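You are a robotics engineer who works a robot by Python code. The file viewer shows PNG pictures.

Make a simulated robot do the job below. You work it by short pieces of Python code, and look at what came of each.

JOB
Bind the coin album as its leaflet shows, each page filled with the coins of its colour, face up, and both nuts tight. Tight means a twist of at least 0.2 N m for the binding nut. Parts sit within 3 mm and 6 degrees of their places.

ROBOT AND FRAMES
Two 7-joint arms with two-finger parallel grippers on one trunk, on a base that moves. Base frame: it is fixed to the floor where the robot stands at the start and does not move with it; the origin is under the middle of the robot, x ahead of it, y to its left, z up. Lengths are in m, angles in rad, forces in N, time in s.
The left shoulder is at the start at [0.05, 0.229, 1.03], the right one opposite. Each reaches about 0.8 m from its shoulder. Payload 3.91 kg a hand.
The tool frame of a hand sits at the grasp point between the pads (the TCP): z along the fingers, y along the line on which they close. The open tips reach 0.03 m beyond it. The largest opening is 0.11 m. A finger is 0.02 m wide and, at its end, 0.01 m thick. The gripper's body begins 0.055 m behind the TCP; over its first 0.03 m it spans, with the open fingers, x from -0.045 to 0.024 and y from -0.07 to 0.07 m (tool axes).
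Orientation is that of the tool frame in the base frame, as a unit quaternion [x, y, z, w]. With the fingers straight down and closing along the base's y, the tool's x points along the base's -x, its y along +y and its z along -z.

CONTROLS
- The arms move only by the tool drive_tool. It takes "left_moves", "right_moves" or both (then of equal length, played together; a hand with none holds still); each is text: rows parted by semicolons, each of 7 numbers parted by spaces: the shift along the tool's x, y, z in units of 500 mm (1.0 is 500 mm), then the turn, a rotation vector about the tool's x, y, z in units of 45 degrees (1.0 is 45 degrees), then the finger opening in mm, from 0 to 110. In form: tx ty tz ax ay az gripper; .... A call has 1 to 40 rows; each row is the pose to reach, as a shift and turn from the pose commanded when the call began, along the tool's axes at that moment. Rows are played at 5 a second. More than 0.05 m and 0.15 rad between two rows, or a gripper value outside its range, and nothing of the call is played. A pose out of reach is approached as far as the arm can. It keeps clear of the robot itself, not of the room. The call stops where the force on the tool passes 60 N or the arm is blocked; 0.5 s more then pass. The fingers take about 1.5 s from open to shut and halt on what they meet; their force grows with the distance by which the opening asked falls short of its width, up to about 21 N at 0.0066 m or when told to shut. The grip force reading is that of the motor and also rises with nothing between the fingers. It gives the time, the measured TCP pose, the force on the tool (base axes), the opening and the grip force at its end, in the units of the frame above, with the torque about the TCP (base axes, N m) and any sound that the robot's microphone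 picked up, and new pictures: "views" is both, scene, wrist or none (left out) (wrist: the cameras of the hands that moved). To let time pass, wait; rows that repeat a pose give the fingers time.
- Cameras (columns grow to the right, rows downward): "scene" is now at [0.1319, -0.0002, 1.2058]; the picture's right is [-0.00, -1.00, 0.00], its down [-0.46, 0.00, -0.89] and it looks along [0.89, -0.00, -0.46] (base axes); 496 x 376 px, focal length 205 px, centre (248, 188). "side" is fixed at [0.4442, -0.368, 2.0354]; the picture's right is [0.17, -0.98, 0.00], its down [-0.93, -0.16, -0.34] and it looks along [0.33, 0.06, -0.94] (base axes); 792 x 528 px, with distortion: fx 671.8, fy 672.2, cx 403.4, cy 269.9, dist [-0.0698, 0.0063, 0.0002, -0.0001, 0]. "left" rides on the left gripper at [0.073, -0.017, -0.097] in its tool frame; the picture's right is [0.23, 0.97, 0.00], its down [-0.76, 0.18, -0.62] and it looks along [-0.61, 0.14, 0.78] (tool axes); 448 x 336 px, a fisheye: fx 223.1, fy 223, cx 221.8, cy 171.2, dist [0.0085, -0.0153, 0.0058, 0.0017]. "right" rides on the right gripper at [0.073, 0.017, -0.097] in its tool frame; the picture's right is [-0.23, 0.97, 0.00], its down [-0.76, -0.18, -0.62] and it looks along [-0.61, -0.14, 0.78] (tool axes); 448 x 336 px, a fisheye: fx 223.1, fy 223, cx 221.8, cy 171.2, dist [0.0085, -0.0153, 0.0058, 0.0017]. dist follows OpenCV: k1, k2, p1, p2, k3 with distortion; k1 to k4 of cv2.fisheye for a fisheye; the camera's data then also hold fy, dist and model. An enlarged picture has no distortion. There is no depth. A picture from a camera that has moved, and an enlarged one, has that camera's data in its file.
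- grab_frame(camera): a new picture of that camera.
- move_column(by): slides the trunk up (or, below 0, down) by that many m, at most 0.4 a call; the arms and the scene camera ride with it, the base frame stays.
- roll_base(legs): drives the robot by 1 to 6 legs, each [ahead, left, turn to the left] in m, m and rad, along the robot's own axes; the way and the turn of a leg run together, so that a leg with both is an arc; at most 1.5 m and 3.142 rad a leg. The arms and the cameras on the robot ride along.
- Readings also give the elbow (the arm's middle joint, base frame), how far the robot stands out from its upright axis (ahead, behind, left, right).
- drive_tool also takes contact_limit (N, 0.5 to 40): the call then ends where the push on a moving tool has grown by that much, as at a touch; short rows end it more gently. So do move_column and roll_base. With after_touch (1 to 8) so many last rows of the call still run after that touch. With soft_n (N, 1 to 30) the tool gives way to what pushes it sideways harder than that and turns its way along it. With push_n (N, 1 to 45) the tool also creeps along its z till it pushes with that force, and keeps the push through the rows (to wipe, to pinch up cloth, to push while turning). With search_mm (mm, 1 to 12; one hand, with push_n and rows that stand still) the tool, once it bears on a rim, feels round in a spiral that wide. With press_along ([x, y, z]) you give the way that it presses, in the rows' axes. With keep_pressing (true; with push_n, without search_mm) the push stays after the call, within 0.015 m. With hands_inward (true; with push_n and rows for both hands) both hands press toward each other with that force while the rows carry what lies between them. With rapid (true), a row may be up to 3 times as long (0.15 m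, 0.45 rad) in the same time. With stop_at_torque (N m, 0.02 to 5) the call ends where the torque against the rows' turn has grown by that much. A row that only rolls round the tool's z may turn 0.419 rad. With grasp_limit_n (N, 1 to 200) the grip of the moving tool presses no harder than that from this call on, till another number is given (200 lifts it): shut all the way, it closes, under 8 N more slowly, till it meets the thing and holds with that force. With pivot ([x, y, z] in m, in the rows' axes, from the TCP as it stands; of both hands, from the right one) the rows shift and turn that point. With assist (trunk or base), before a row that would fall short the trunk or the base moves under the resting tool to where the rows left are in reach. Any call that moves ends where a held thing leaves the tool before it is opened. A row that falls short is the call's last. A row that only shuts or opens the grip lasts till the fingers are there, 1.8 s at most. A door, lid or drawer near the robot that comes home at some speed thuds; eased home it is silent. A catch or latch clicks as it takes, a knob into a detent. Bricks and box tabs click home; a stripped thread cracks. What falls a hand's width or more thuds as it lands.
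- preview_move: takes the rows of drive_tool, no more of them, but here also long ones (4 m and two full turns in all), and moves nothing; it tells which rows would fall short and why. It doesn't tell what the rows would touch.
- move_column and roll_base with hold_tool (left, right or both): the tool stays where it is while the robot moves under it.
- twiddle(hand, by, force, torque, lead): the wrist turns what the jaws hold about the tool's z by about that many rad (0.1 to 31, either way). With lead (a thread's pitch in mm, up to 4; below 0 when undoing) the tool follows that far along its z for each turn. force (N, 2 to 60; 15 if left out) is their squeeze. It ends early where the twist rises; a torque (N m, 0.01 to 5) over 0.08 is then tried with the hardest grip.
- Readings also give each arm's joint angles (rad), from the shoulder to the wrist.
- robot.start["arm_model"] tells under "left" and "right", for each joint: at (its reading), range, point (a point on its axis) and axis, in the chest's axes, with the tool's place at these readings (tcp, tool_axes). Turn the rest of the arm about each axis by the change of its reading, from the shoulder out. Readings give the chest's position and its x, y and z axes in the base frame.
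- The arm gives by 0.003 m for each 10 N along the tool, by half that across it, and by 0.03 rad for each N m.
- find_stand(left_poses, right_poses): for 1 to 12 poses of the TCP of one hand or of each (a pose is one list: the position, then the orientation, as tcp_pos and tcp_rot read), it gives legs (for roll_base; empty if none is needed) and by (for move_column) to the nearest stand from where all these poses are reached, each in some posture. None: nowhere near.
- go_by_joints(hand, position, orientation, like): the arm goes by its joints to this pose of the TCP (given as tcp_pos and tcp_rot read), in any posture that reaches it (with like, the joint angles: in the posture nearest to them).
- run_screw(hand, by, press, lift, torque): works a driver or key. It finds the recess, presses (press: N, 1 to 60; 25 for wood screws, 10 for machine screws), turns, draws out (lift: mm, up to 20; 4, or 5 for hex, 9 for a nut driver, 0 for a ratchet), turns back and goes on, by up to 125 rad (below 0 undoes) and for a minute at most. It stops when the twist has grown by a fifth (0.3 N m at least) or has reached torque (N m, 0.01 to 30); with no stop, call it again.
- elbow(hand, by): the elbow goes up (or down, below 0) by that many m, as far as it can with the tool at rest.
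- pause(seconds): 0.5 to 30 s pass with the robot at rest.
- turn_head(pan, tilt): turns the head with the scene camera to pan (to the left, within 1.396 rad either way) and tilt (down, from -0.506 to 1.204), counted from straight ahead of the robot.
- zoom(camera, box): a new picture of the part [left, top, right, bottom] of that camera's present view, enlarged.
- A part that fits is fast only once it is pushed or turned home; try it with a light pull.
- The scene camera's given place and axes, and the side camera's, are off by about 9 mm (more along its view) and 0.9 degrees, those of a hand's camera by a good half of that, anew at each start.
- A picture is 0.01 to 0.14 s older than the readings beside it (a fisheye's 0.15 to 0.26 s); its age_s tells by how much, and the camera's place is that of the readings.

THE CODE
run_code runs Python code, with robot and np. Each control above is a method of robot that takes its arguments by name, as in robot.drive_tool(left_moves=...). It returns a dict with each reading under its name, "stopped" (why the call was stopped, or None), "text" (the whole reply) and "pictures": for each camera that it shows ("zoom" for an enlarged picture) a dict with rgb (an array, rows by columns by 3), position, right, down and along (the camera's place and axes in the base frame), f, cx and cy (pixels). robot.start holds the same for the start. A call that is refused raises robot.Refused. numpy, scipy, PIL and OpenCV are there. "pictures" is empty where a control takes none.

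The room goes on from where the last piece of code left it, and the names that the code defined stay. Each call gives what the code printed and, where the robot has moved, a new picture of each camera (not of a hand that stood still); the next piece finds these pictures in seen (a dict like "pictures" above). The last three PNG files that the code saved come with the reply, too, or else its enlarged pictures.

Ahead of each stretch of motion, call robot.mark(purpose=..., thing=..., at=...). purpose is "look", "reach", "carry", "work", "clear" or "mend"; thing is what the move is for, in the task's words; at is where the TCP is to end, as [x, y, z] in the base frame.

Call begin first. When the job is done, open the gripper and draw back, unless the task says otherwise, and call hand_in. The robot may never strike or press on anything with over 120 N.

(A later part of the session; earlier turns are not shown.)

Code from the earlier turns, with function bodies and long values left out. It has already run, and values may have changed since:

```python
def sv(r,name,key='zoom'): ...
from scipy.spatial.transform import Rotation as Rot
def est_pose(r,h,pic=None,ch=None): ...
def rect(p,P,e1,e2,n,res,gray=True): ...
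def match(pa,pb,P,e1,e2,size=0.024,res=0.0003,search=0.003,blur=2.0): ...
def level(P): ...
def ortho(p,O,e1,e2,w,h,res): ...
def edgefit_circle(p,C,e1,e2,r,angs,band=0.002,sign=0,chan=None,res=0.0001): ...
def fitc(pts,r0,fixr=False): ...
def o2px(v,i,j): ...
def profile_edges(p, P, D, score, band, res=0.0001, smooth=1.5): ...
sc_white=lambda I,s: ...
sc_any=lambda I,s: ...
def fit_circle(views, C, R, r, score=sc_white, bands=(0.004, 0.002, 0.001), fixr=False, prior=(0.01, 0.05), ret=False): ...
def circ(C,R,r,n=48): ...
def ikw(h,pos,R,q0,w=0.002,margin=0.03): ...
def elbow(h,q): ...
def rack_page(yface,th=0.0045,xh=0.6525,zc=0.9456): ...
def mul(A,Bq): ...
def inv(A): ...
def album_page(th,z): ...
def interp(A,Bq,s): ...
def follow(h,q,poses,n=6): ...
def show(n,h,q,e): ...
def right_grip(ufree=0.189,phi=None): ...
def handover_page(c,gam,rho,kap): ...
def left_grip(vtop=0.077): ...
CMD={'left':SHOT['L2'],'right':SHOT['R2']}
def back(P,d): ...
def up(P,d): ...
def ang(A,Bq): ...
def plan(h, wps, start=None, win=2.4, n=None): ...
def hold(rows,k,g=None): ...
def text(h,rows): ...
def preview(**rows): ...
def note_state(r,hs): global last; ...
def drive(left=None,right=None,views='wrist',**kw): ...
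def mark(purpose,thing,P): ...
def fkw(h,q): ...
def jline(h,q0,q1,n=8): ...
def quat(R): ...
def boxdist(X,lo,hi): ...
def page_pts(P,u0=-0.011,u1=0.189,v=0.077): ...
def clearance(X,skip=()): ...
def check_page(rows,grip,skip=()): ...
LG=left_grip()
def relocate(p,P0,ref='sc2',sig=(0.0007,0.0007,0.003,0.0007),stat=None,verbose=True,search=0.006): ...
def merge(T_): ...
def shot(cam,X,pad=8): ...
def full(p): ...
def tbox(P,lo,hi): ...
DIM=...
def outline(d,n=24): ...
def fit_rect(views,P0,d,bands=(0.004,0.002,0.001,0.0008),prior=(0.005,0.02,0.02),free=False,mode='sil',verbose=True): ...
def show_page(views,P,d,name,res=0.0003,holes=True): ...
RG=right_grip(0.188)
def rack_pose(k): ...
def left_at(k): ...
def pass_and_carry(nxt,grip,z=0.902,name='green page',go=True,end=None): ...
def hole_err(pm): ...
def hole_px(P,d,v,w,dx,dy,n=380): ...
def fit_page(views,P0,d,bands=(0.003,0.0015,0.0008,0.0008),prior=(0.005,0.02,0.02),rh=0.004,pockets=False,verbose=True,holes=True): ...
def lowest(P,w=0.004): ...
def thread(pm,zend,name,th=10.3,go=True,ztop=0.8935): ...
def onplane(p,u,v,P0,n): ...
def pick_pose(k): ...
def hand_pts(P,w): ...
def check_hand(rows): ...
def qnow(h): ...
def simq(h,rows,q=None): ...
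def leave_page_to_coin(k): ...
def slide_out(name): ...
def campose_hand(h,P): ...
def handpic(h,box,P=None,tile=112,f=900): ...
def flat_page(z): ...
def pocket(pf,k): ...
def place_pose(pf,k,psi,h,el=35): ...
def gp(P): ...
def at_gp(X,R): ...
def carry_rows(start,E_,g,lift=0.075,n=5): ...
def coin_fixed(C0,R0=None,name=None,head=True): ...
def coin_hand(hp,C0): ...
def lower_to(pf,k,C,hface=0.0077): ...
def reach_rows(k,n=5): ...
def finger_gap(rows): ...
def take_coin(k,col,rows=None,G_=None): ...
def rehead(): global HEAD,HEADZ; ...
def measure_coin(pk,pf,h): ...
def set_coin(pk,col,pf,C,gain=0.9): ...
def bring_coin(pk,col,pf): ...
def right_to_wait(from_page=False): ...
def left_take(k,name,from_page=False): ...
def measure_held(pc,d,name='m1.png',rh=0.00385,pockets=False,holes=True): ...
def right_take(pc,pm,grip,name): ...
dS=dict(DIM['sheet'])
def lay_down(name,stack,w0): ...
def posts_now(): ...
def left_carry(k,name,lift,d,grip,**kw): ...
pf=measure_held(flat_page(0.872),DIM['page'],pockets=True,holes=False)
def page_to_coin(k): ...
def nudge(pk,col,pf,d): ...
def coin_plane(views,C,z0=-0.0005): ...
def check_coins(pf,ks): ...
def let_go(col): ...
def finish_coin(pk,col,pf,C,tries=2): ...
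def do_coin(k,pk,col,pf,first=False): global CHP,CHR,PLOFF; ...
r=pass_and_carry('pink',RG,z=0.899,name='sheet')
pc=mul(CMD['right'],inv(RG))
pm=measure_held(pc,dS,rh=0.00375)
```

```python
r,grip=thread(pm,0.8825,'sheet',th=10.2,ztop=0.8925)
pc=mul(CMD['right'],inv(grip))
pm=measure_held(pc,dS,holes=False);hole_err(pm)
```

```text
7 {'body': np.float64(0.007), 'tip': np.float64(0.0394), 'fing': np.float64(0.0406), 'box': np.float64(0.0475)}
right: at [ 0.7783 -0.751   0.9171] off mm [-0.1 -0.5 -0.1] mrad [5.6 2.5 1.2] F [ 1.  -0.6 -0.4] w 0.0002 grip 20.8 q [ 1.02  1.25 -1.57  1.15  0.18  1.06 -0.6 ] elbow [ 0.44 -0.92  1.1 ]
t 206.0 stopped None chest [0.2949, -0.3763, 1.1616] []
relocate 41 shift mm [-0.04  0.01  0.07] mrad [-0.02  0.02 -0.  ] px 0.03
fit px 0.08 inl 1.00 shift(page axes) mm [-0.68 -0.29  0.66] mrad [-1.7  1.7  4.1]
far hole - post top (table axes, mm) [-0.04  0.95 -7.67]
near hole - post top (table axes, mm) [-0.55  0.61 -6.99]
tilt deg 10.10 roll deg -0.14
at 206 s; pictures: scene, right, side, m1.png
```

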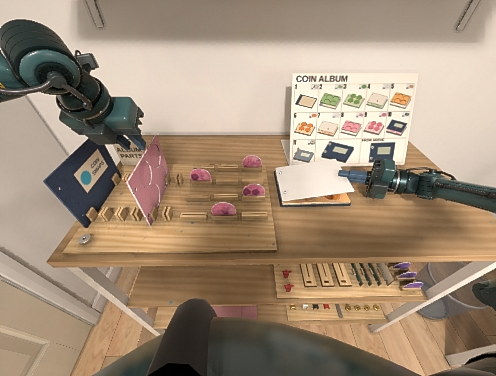

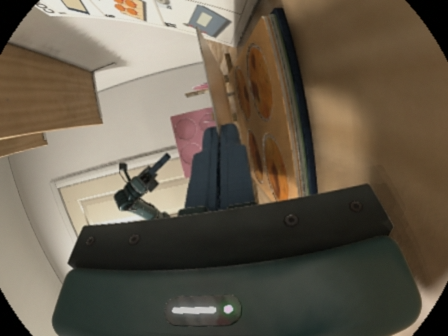

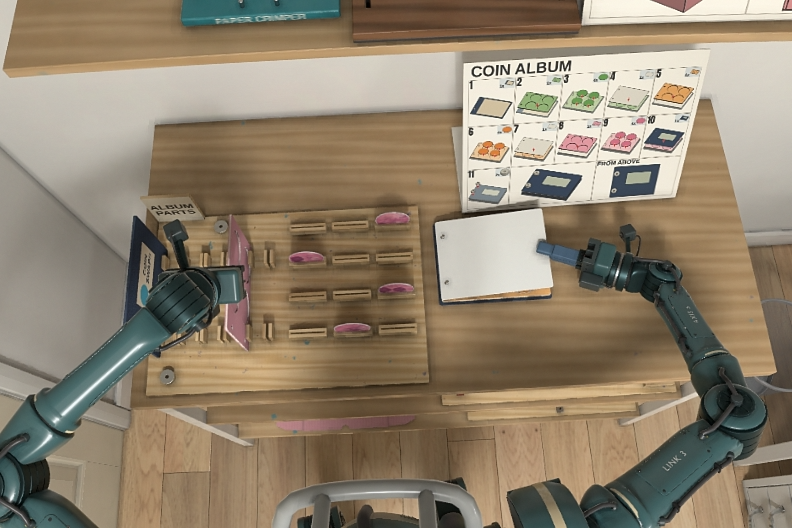

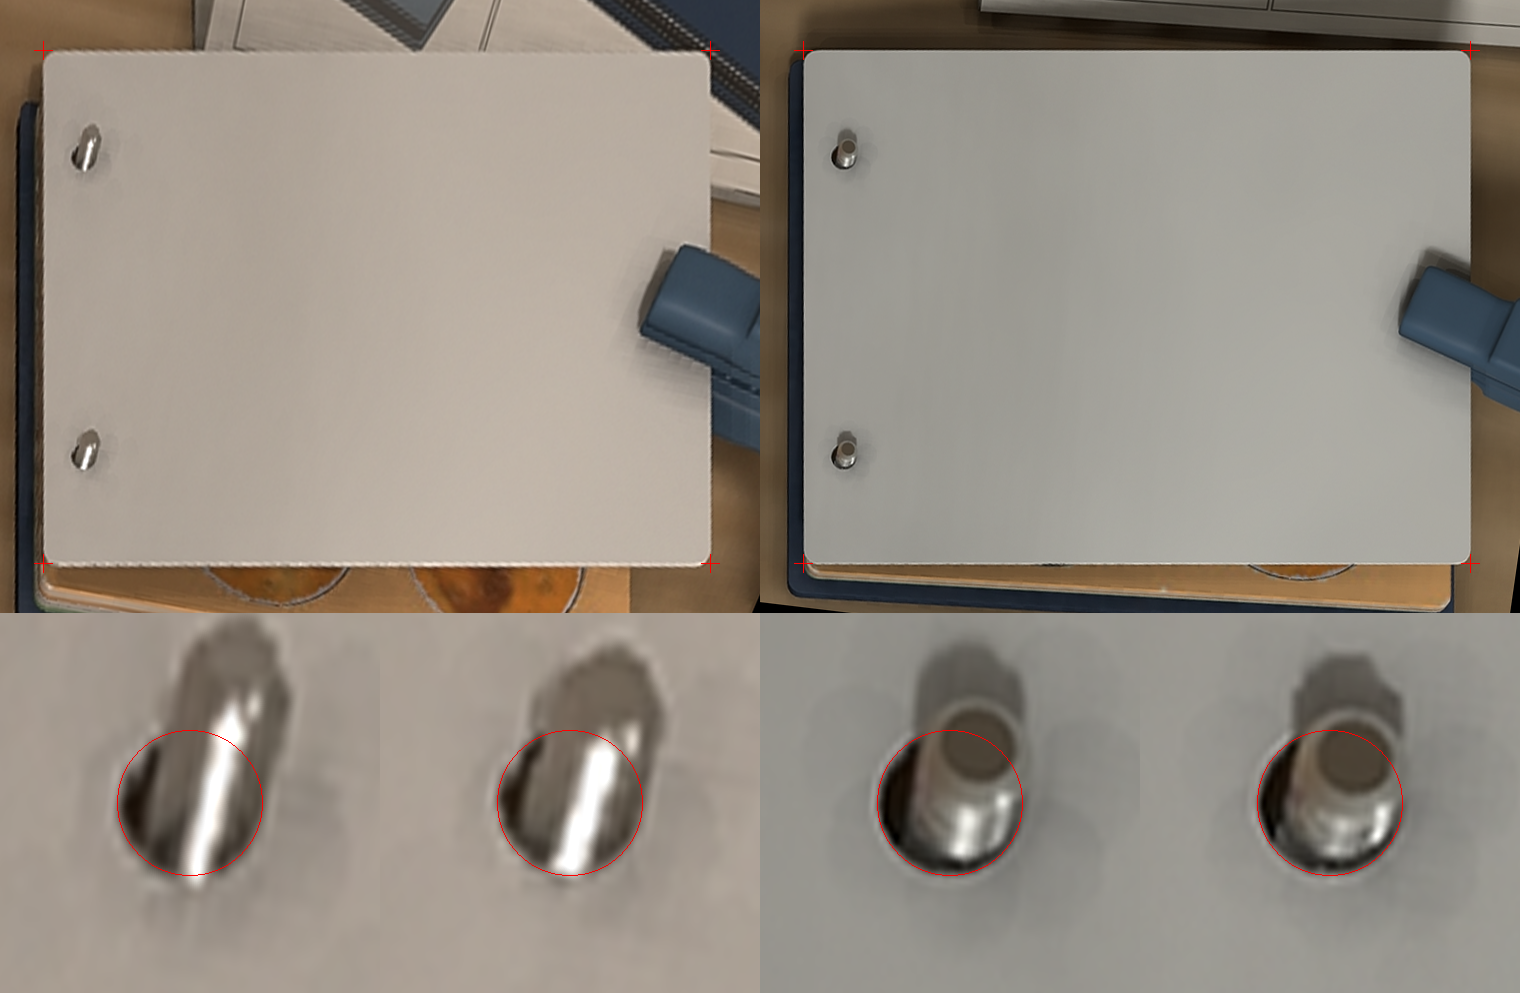

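```python
r=lay_down('sheet',0.0143,1)
ps=measure_held(flat_page(0.8747),dS,holes=False);hole_err(ps);print('yaw mrad',Rot.from_matrix(flat_page(0.87)[1].T@ps[1]).as_rotvec()[2]*1e3);posts_now()
if abs(ps[1][2,0])<0.004: r=left_take('pink','pink page',from_page=True)
```

```text
open to 50 {'body': np.float64(0.007), 'tip': np.float64(0.0168), 'fing': np.float64(0.0179), 'box': np.float64(0.0475)}
right: at [ 0.7784 -0.7777  0.9172] off mm [0.  0.8 0. ] mrad [3.1 2.5 0.5] F [ 0.7 -0.2 -0.1] w 0.0493 grip 0.0 q [ 1.01  1.24 -1.56  1.04  0.17  1.16 -0.58] elbow [ 0.44 -0.92  1.1 ]
t 210.3 stopped None chest [0.2949, -0.3762, 1.1616] []
relocate 41 shift mm [-0.    0.04 -0.01] mrad [-0.04 -0.03 -0.  ] px 0.03
fit px 0.05 inl 1.00 shift(page axes) mm [ 0.8  -0.3   0.31] mrad [-0.3  0.6  1.3]
far hole - post top (table axes, mm) [ -0.04  -0.74 -15.6 ]
near hole - post top (table axes, mm) [ -0.55  -0.86 -15.1 ]
tilt deg -0.03 roll deg -0.02
yaw mrad 1.2973373183783767
post tops moved (X,Y mm, score): [[0.2, 0.1, 0.36], [-0.3, -0.1, 0.37]]
12 15 every row is in reach ('body', {'table': 0.014}, 'fingers', {'table': 0.023})
left: at [ 0.7422 -0.1936  1.0261] off mm [ 0.8 -0.4 -0.1] mrad [-4.1 -0.9 -3. ] F [ 0.1 -0.2 -0.1] w 0.0038 grip 21.1 q [ 1.66  0.66 -1.61  1.67 -1.89  1.23  0.89] elbow [0.43 0.01 1.19]
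right: at [ 0.6942 -0.6139  1.1153] off mm [0.9 0.6 0.8] mrad [-2.1 -1.9 -1.7] F [ 0.2 -0.8  0.4] w 0.0261 grip 0.1 q [ 1.25  1.32 -1.37  1.64  0.01  1.16 -1.36] elbow [ 0.43 -0.93  1.14]
t 214.0 stopped None chest [0.297, -0.3773, 1.1651] []
at 214 s; pictures: scene, right, left, side, m1.png
```

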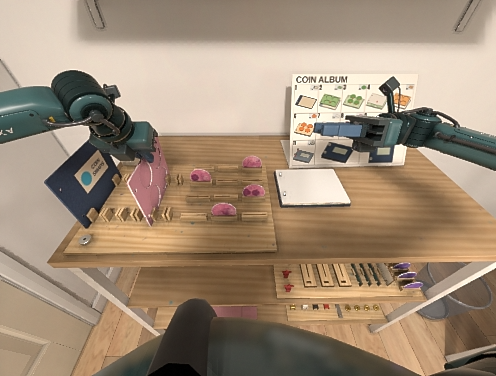

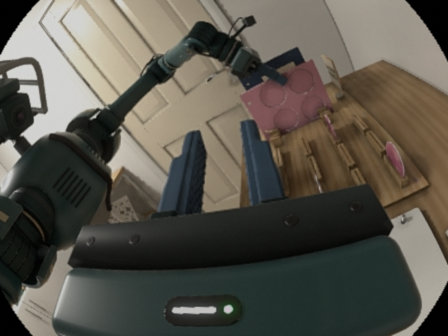

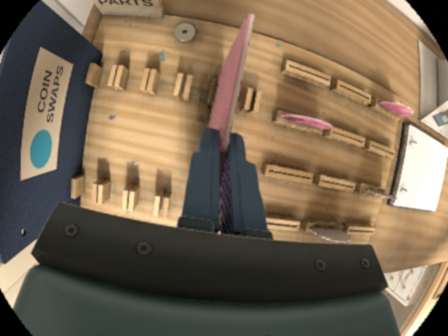

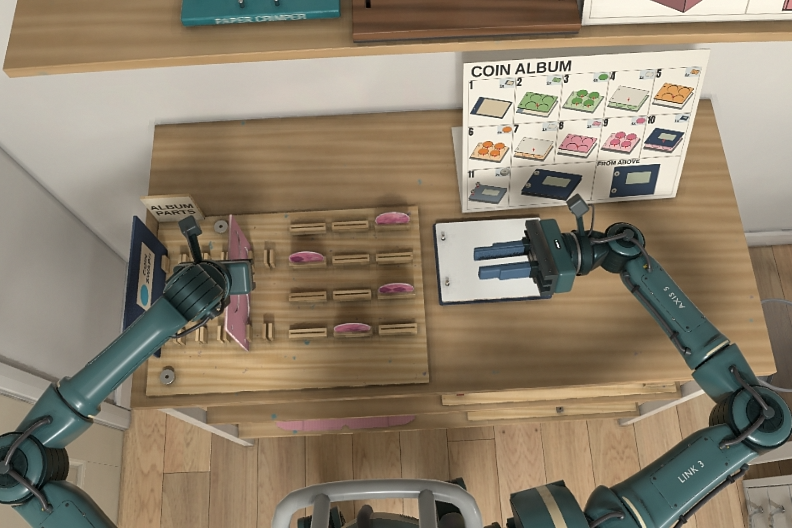

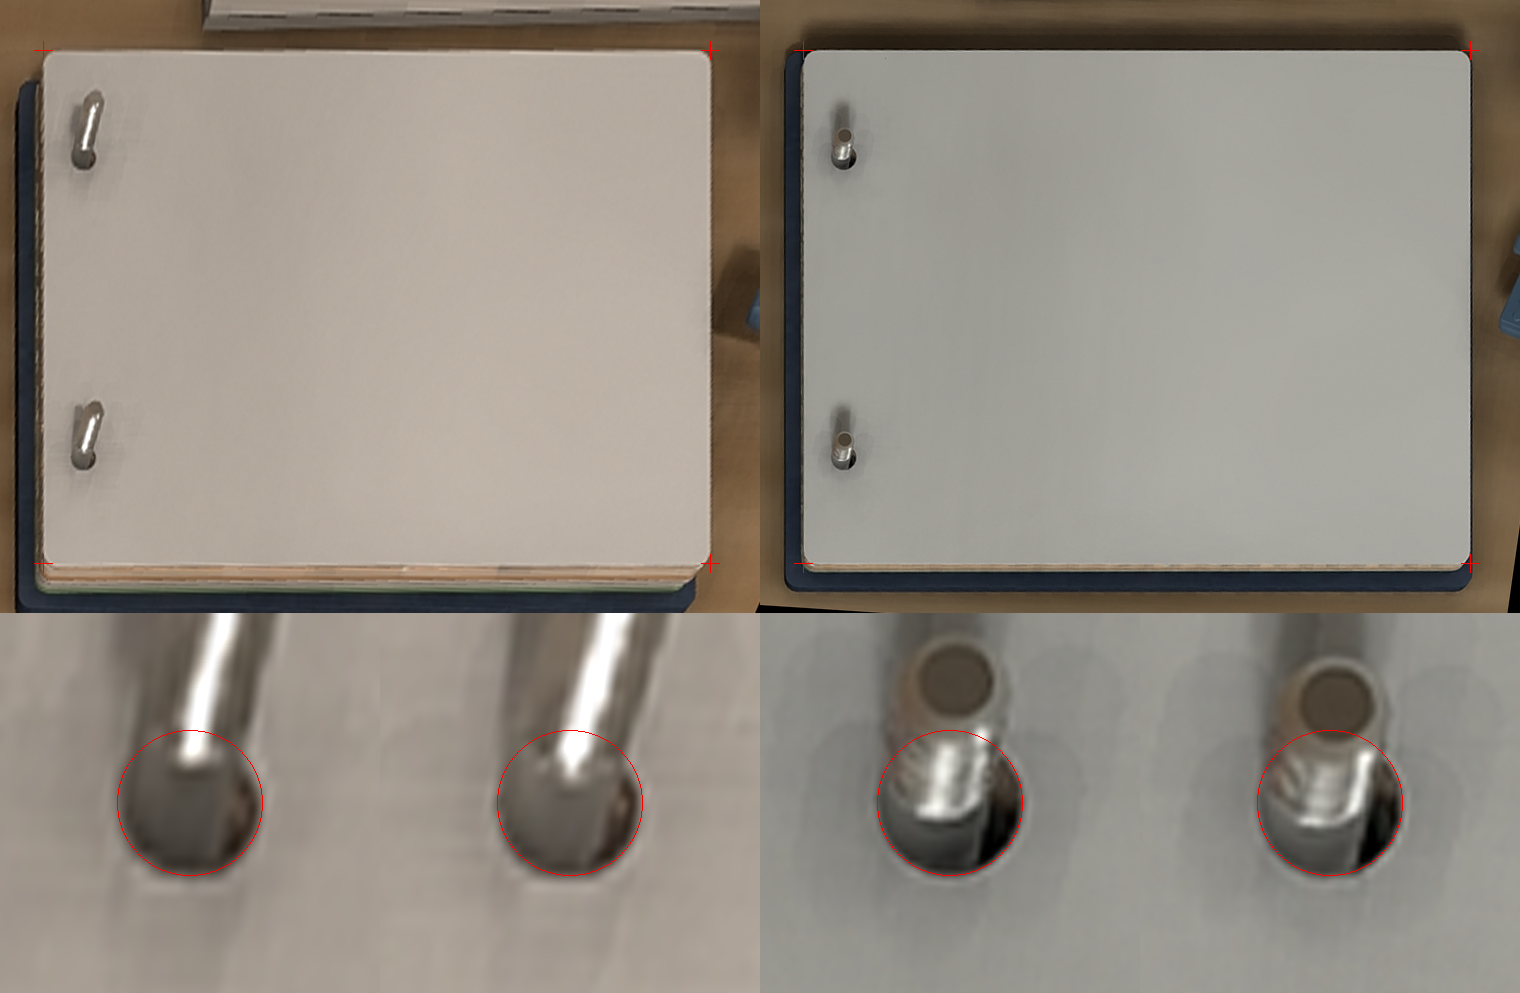

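```python
pc,pm=left_carry('pink','pink page',0.10,DIM['page'],LG,rh=0.004,pockets=True,name='m2.png') if False else left_carry('pink','pink page',0.10,DIM['page'],LG,rh=0.004,pockets=True)
assert np.linalg.norm(pm[0]-pc[0])<0.006
r=right_take(pc,pm,RG,'pink page')
assert np.linalg.norm(r['left_wrist_force'])<5 and r['right_gripper_width']>0.0025
r=pass_and_carry('cover',RG,z=0.901,name='pink page')
pc=mul(CMD['right'],inv(RG))
pm=measure_held(pc,DIM['page'],rh=0.004,pockets=True);hole_err(pm)
```

```text
19 {'cover': 0.157, 'coins': 0.046, 'leaflet': 1.0, 'table': 0.014} every row is in reach
left: at [ 0.6936 -0.419   1.159 ] off mm [ 0.9 -1.  -0.7] mrad [-2.3  4.1  0.6] F [-1.2  0.3 -0.5] w 0.0038 grip 20.6 q [ 1.51  0.22 -1.09  1.2  -1.03  1.4  -0.48] elbow [ 0.5  -0.1   1.16]
t 218.1 stopped None chest [0.2971, -0.3774, 1.1651] []
relocate 20 shift mm [ 0.14 -0.05 -1.41] mrad [ 0.06  0.02 -0.08] px 0.04
fit px 0.30 inl 0.79 shift(page axes) mm [ 1.22 -0.89 -0.3 ] mrad [1.5 5.1 1.8]
right: at [ 0.6903 -0.5564  1.1158] off mm [ 0.5 -1.3 -0.8] mrad [-0.9  0.7  2.6] F [1.  0.5 0.8] w 0.0035 grip 21.1 q [ 1.25  1.24 -1.35  1.73 -0.01  0.99 -1.34] elbow [ 0.46 -0.91  1.13]
t 220.2 stopped None chest [0.297, -0.3773, 1.1651] []
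left F [ 0.6346 -0.3568 -0.7   ]
18 23 {'cover': 0.307, 'coins': 0.042, 'leaflet': 0.042, 'table': 0.039} left tip min z 1.0668916512459887
every row is in reach
left: at [ 0.7086 -0.0343  1.0926] off mm [-0.1 -0.8 -0.3] mrad [ 1.5 -0.5 -1.3] F [0.2 0.7 0.7] w 0.0236 grip 0.1 q [ 1.65  1.   -1.38  1.62 -1.74  1.35  0.44] elbow [0.34 0.08 1.18]
right: at [ 0.7765 -0.7516  0.9354] off mm [-0.5 -0.4  0.1] mrad [-3.9 -0.1 -1. ] F [-0.2  0.   0.5] w 0.0033 grip 20.9 q [ 1.07  1.29 -1.58  1.21  0.17  1.03 -0.57] elbow [ 0.44 -0.92  1.11]
t 225.7 stopped None chest [0.2955, -0.378, 1.1614] []
relocate 36 shift mm [-0.12  0.03  1.09] mrad [-0.09 -0.08  0.09] px 0.02
fit px 0.15 inl 0.94 shift(page axes) mm [ 0.59  1.38 -1.72] mrad [ 1.8 -9.  -1.8]
far hole - post top (table axes, mm) [ 1.64 -0.94  8.91]
near hole - post top (table axes, mm) [ 1.12 -0.81  9.19]
tilt deg 10.52 roll deg 0.12
at 226 s; pictures: scene, right, left, side, m1.png
```

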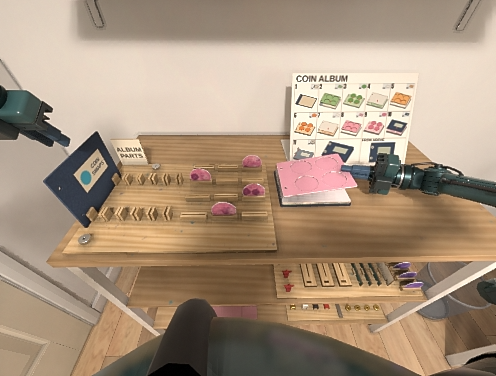

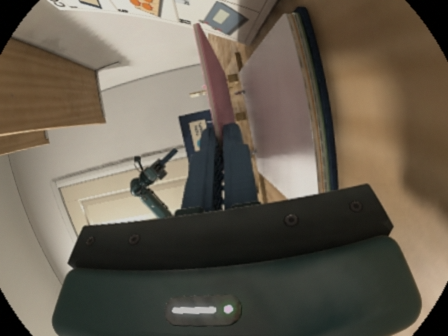

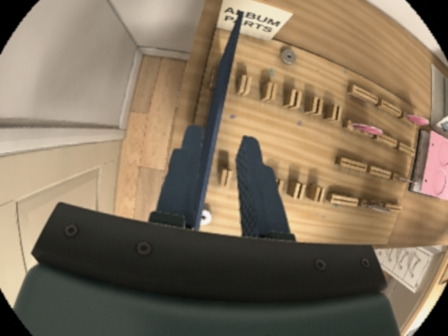

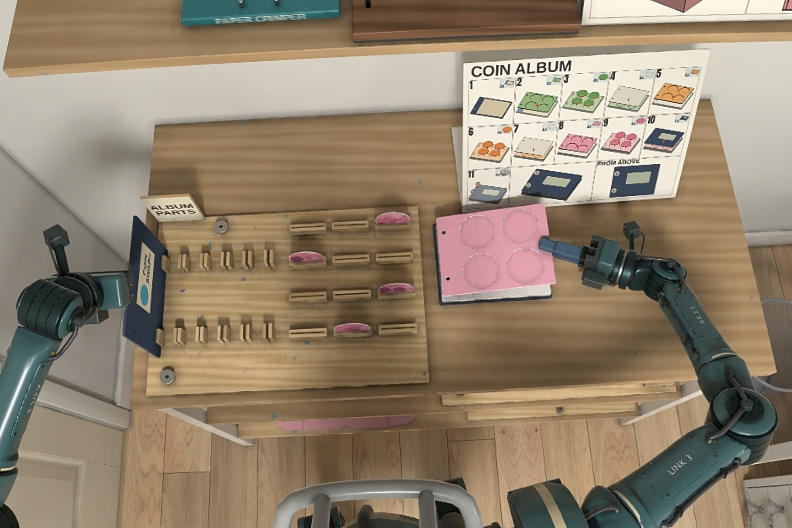

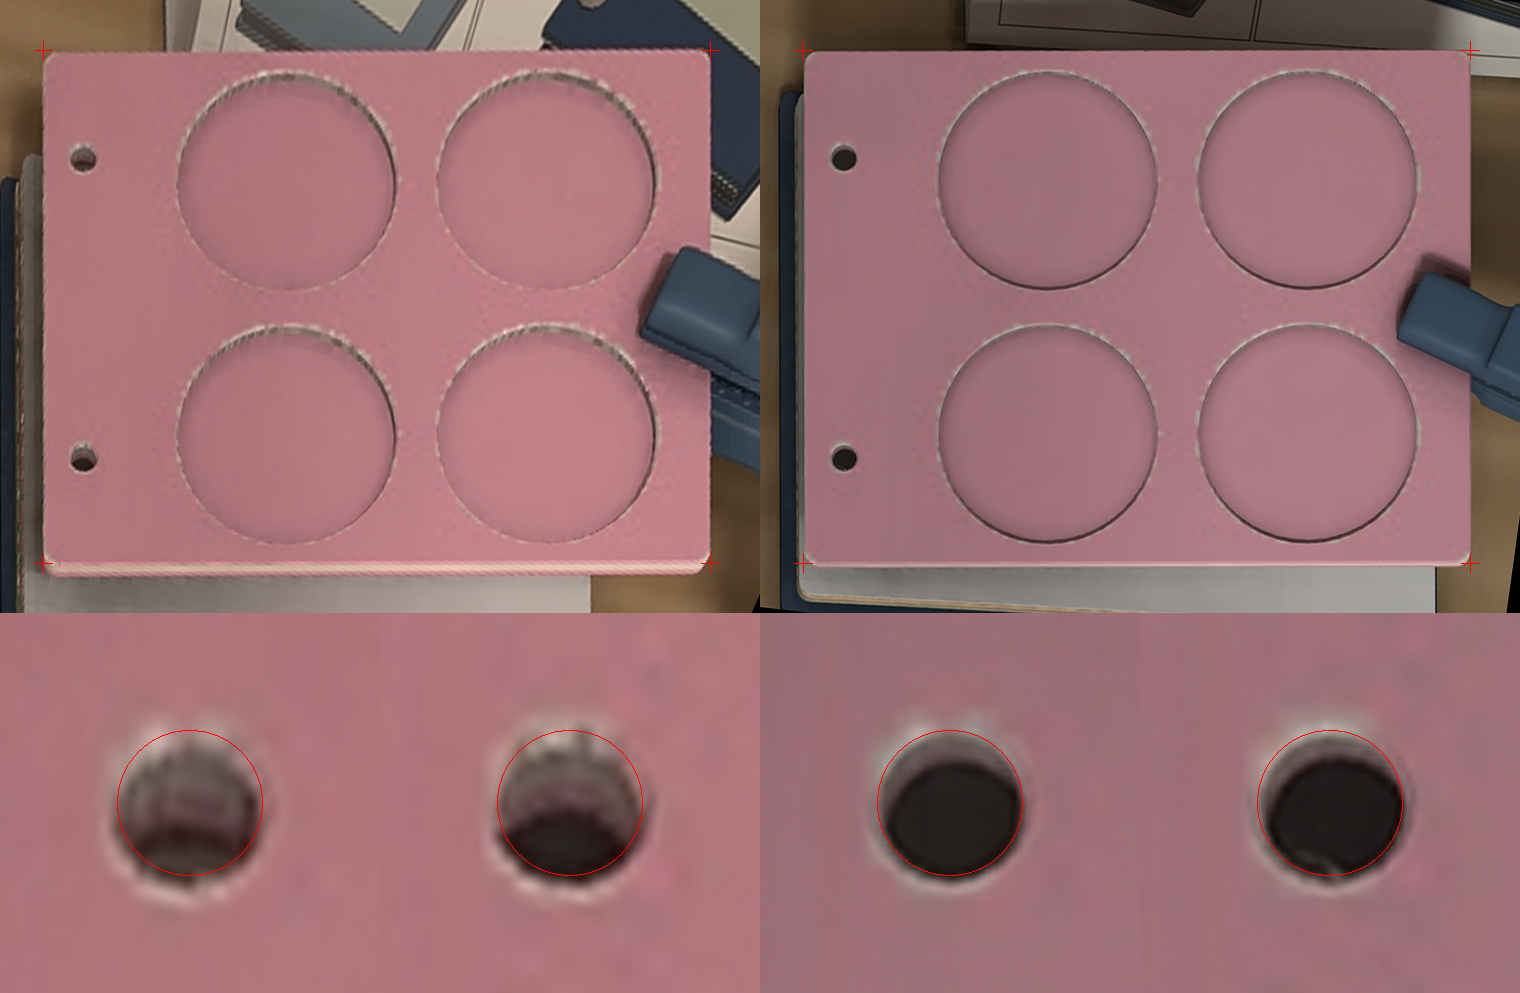

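```python
r,grip=thread(pm,0.882,'pink page',th=10.3)
pc=mul(CMD['right'],inv(grip))
pm=measure_held(pc,DIM['page'],pockets=True,holes=False);hole_err(pm)
```

```text
8 {'body': np.float64(0.0065), 'tip': np.float64(0.0397), 'fing': np.float64(0.0406), 'box': np.float64(0.0471)}
right: at [ 0.7755 -0.7504  0.9174] off mm [-0.4  0.   0.3] mrad [-1.6 -2.1 -2.3] F [-0.6  0.2  0. ] w 0.0033 grip 20.9 q [ 1.02  1.26 -1.58  1.17  0.2   1.05 -0.62] elbow [ 0.44 -0.92  1.1 ]
t 227.5 stopped None chest [0.2955, -0.378, 1.1614] []
relocate 40 shift mm [ 0.01  0.02 -0.06] mrad [-0.   -0.05  0.01] px 0.02
fit px 0.11 inl 0.96 shift(page axes) mm [-0.48  0.25  0.09] mrad [ 1.   1.7 -1.1]
far hole - post top (table axes, mm) [ 0.51  0.45 -8.53]
near hole - post top (table axes, mm) [-0.    0.53 -8.17]
tilt deg 10.20 roll deg 0.07
at 228 s; pictures: scene, right, side, m1.png
```

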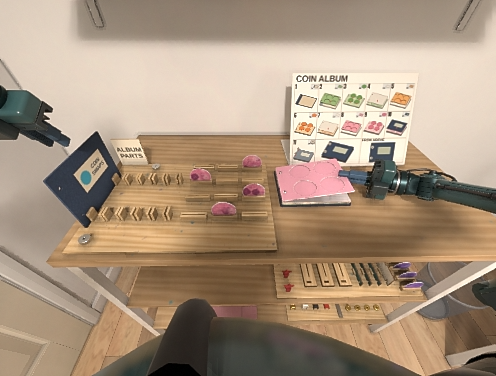

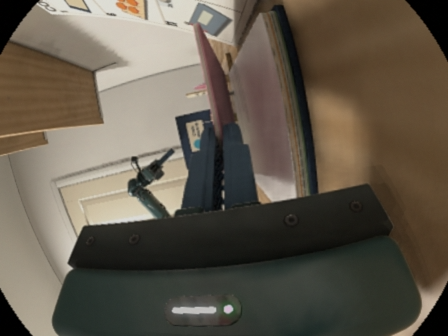

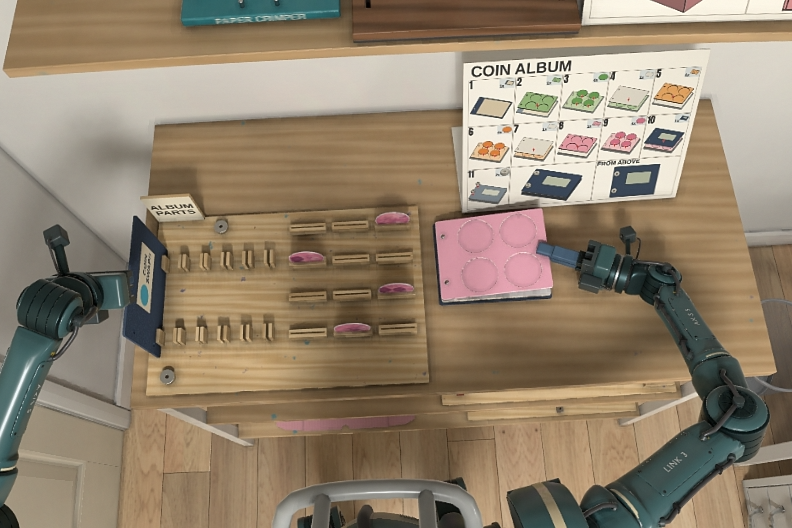

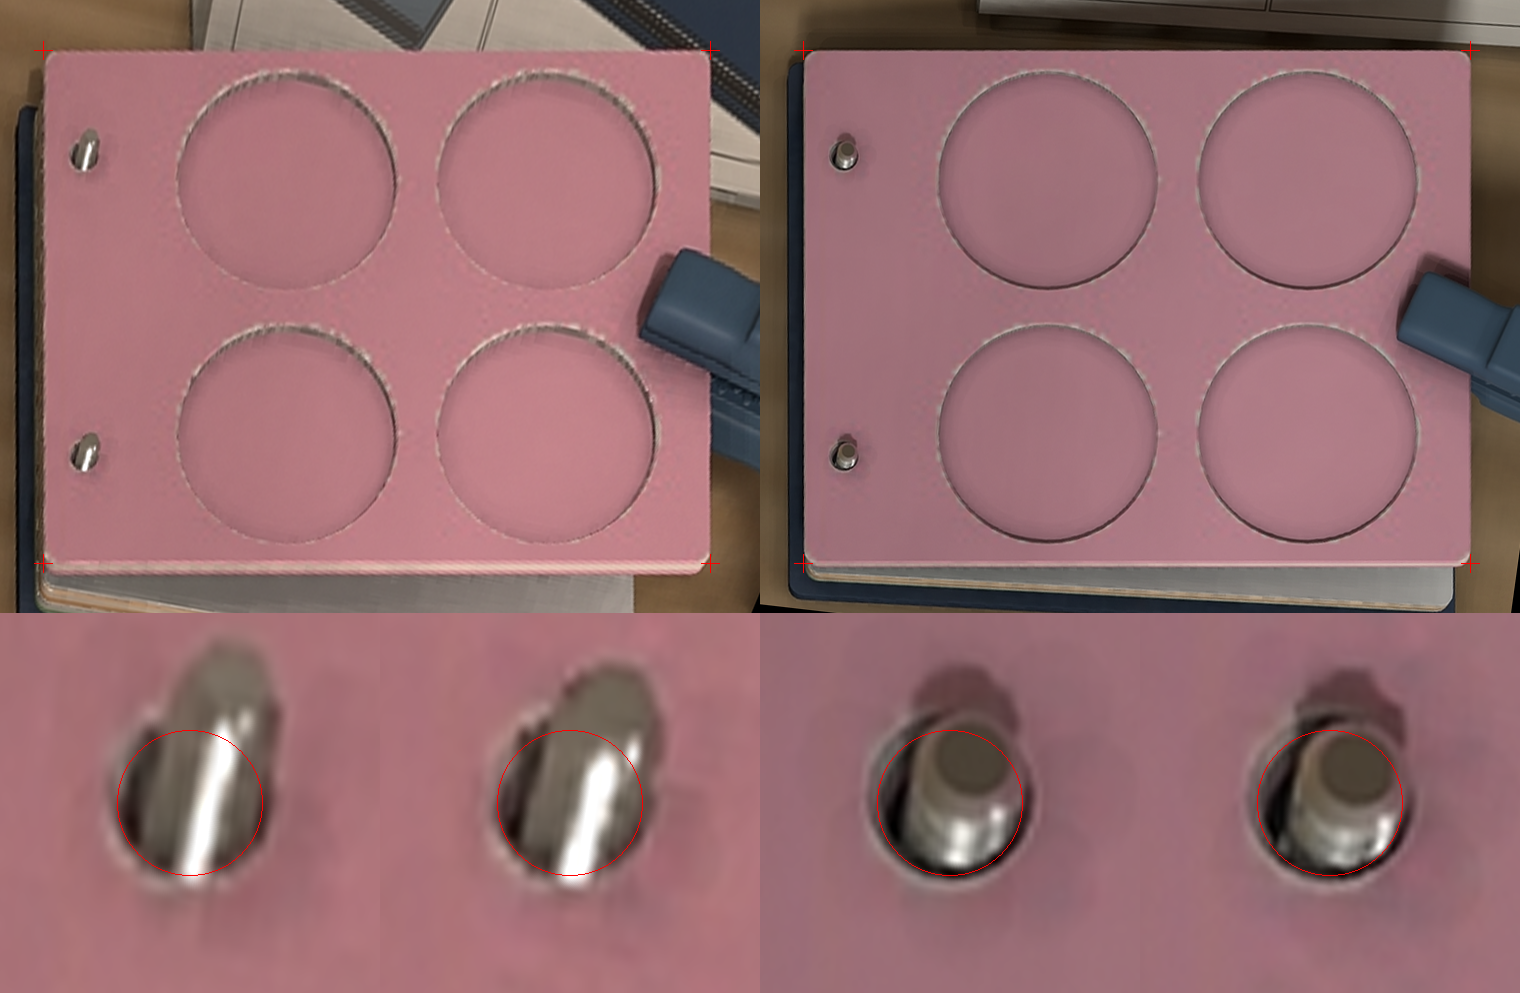

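```python
r=lay_down('pink page',0.0155,4)
pf=measure_held(flat_page(0.8773),DIM['page'],pockets=True,holes=False,name='m3.png');hole_err(pf);print('yaw mrad',Rot.from_matrix(flat_page(0.87)[1].T@pf[1]).as_rotvec()[2]*1e3);posts_now()
assert abs(pf[1][2,0])<0.004 and abs(pf[0][2]-0.8773)<0.001
C2=do_coin((3,2),'FL','pink',pf,first=True)
```

```text
open to 48 {'body': np.float64(0.0065), 'tip': np.float64(0.018), 'fing': np.float64(0.0189), 'box': np.float64(0.0471)}
right: at [ 0.7749 -0.7788  0.9173] off mm [-1.  -0.4  0.2] mrad [-3.6 -2.2 -1.9] F [ 0.4 -0.4 -1.1] w 0.0479 grip 0.1 q [ 1.01  1.26 -1.57  1.07  0.19  1.14 -0.6 ] elbow [ 0.44 -0.92  1.1 ]
t 230.8 stopped None chest [0.2954, -0.378, 1.1614] []
relocate 40 shift mm [-0.09 -0.01  0.01] mrad [ 0.02 -0.1  -0.06] px 0.02
fit px 0.12 inl 0.98 shift(page axes) mm [ 0.61 -0.1   0.12] mrad [0.3 1.6 2.8]
far hole - post top (table axes, mm) [  0.15  -0.48 -13.16]
near hole - post top (table axes, mm) [ -0.36  -0.73 -12.72]
tilt deg -0.09 roll deg 0.02
yaw mrad 2.8264290894406927
post tops moved (X,Y mm, score): [[0.1, 0.1, 0.31], [-0.3, -0.1, 0.32]]
37 ('body', {'coins': 0.008, 'table': 0.013}) finger gap 0.011 every row is in reach min q6 1.00 [ 1.67  0.41 -2.03  1.38 -2.05  1.   -1.72  0.  ]
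right: at [ 0.8492 -0.4656  0.9183] off mm [ 0.2 -0.6  0.1] mrad [-0.8  0.6  1.9] F [ 0.3 -0.2  0.1] w 0.0625 grip 12.1 q [ 1.69  0.41 -2.03  1.39 -2.04  1.   -1.72] elbow [ 0.6  -0.71  1.18]
t 239.1 stopped None chest [0.2951, -0.3775, 1.156] []
25 ('body', {'coins': 0.012, 'table': 0.041}) every row is in reach
right: at [ 0.819  -0.6343  0.9052] off mm [ 0.6  0.1 -0.5] mrad [-4.2  0.   3.6] F [ 0.8 -0.7 -0.4] w 0.0625 grip 11.8 q [ 1.19  1.11 -1.5   1.43 -0.82  0.58 -1.13] elbow [ 0.48 -0.89  1.11]
t 244.6 stopped None chest [0.2966, -0.3779, 1.1611] []
relocate 32 shift mm [ 0.1   0.02 -0.35] mrad [-0.04  0.02 -0.03] px 0.02
coin-pocket [-0.33 -0.04  6.97] normal [0.015  0.0222 0.9996] 0.31
right: at [ 0.8185 -0.6341  0.905 ] off mm [ 0.   0.3 -0.8] mrad [ 4.3 -0.3  4.1] F [ 0.2  0.1 -1.1] w 0.0655 grip 0.1 q [ 1.18  1.11 -1.49  1.42 -0.81  0.58 -1.14] elbow [ 0.48 -0.89  1.1 ]
t 245.2 stopped None chest [0.2965, -0.3778, 1.1611] []
relocate 32 shift mm [-0.06  0.06  0.08] mrad [-0.03  0.   -0.02] px 0.03
FL face height mm, tilt deg, ncc, seen: (np.float64(-0.07), 2.0, 0.96, 0.34)
at 245 s; pictures: scene, right, side, m1.png, m2.png, m3.png
```

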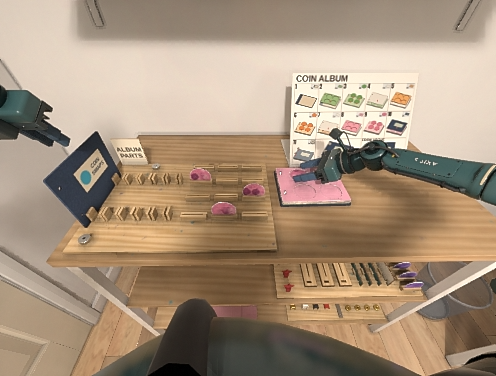

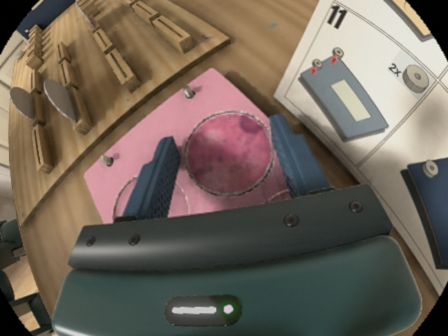

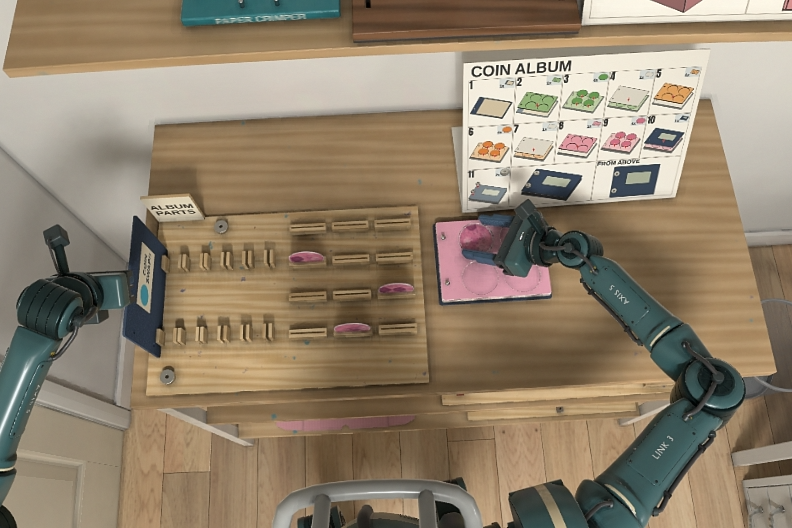

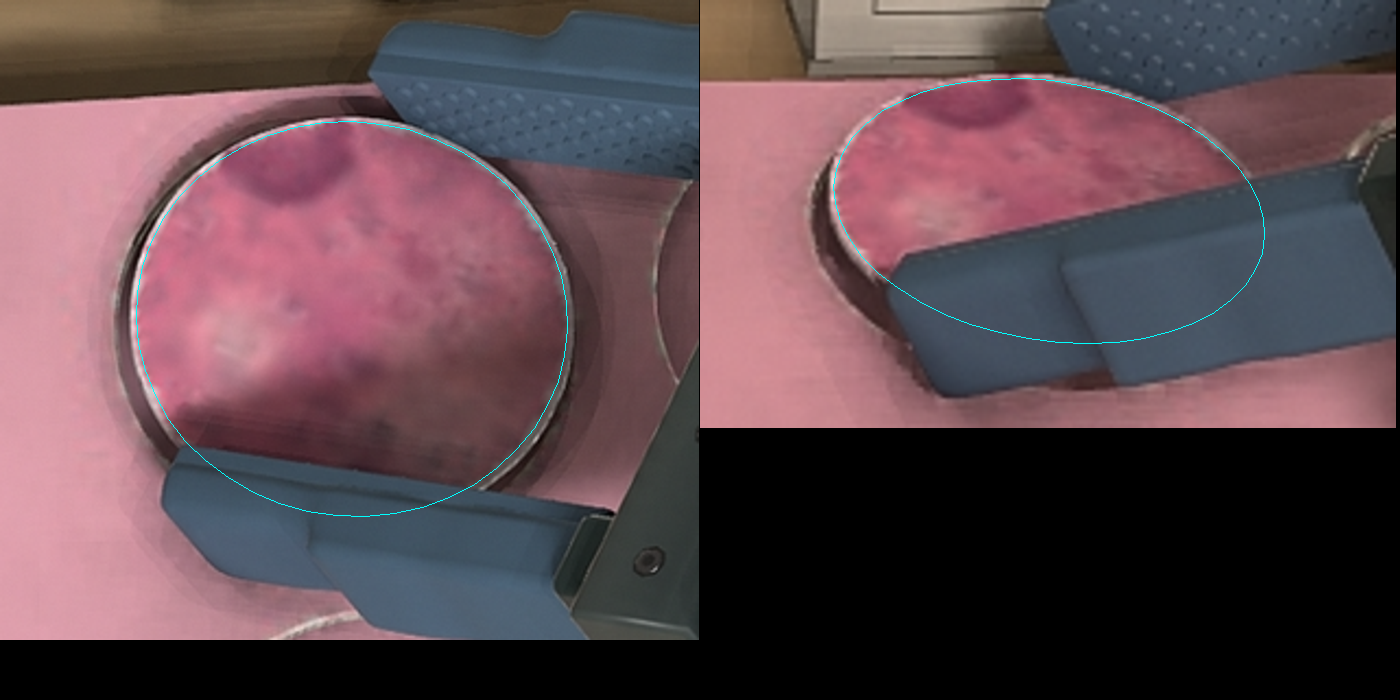

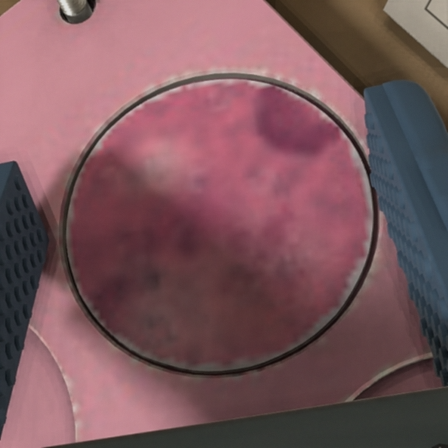

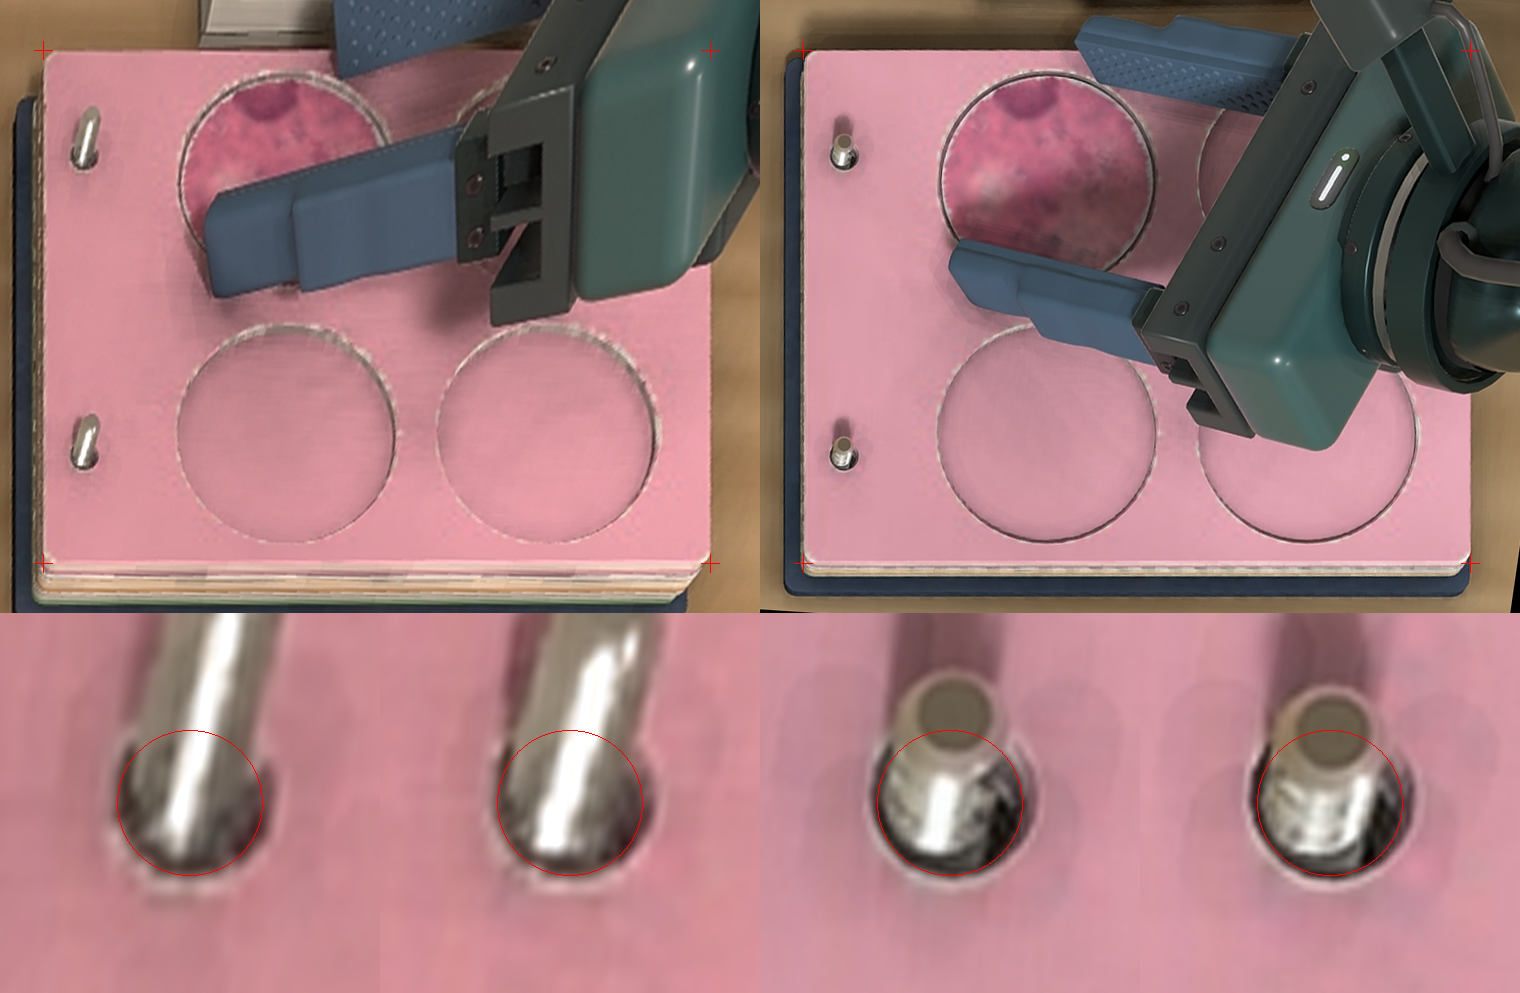

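```python
C2=do_coin((2,0),'FR','pink',pf)
check_coins(pf,['FL']);
```

```text
27 ('body', {'coins': 0.008, 'table': 0.046}) finger gap 0.008 every row is in reach min q6 0.58 [ 1.67 -0.02 -2.02  1.21 -1.97  1.13 -1.52  0.  ]
right: at [ 0.7812 -0.3046  0.9203] off mm [-0.9 -0.1  2.1] mrad [-1.8 -0.2  1.1] F [-0.2 -0.1 -0.3] w 0.0628 grip 12.5 q [ 1.67 -0.02 -2.01  1.22 -1.97  1.14 -1.52] elbow [ 0.59 -0.57  1.18]
t 251.5 stopped None chest [0.2954, -0.3777, 1.1588] []
25 ('body', {'coins': 0.012, 'table': 0.041}) every row is in reach
right: at [ 0.8201 -0.7118  0.9061] off mm [ 1.3 -0.1  0.5] mrad [-1.9  1.   4.1] F [ 0.5  0.1 -0.2] w 0.0628 grip 12.5 q [ 1.15  1.19 -1.46  1.28 -0.65  0.74 -1.36] elbow [ 0.46 -0.91  1.11]
t 256.9 stopped None chest [0.2967, -0.3784, 1.1611] []
relocate 36 shift mm [ 0.   -0.04  0.94] mrad [ 0.01 -0.04 -0.  ] px 0.03
coin-pocket [0.68 2.07 7.21] normal [ 0.0033 -0.002   1.    ] 0.3
right: at [ 0.8195 -0.7137  0.905 ] off mm [ 1.2 -0.4 -0.6] mrad [-4.2  1.   3.7] F [-0.1  0.   0.4] w 0.0628 grip 11.8 q [ 1.14  1.19 -1.46  1.28 -0.64  0.75 -1.37] elbow [ 0.46 -0.91  1.11]
t 257.3 stopped None chest [0.2967, -0.3785, 1.1611] []
relocate 35 shift mm [-0.  0. -0.] mrad [0.01 0.   0.  ] px 0.02
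coin-pocket [0.73 0.4  7.11] normal [0.0113 0.0055 0.9999] 0.31
right: at [ 0.8189 -0.7133  0.9059] off mm [ 0.7 -0.   0.2] mrad [-3.8  2.   4.4] F [ 0.3 -0.5 -0.8] w 0.0651 grip 0.2 q [ 1.14  1.19 -1.46  1.28 -0.64  0.75 -1.37] elbow [ 0.46 -0.91  1.11]
t 258.0 stopped None chest [0.2967, -0.3785, 1.1611] []
relocate 35 shift mm [0.02 0.02 0.01] mrad [-0.02  0.01  0.01] px 0.03
FR face height mm, tilt deg, ncc, seen: (np.float64(-0.53), 0.3, 0.97, 0.36)
relocate 35 shift mm [ 0.01 -0.    0.01] mrad [-0.01  0.02  0.  ] px 0.03
FL face height mm, tilt deg, ncc, seen: (np.float64(-0.79), 0.1, 0.99, 0.91)
at 258 s; pictures: scene, right, side, m1.png, m2.png, m3.png
```

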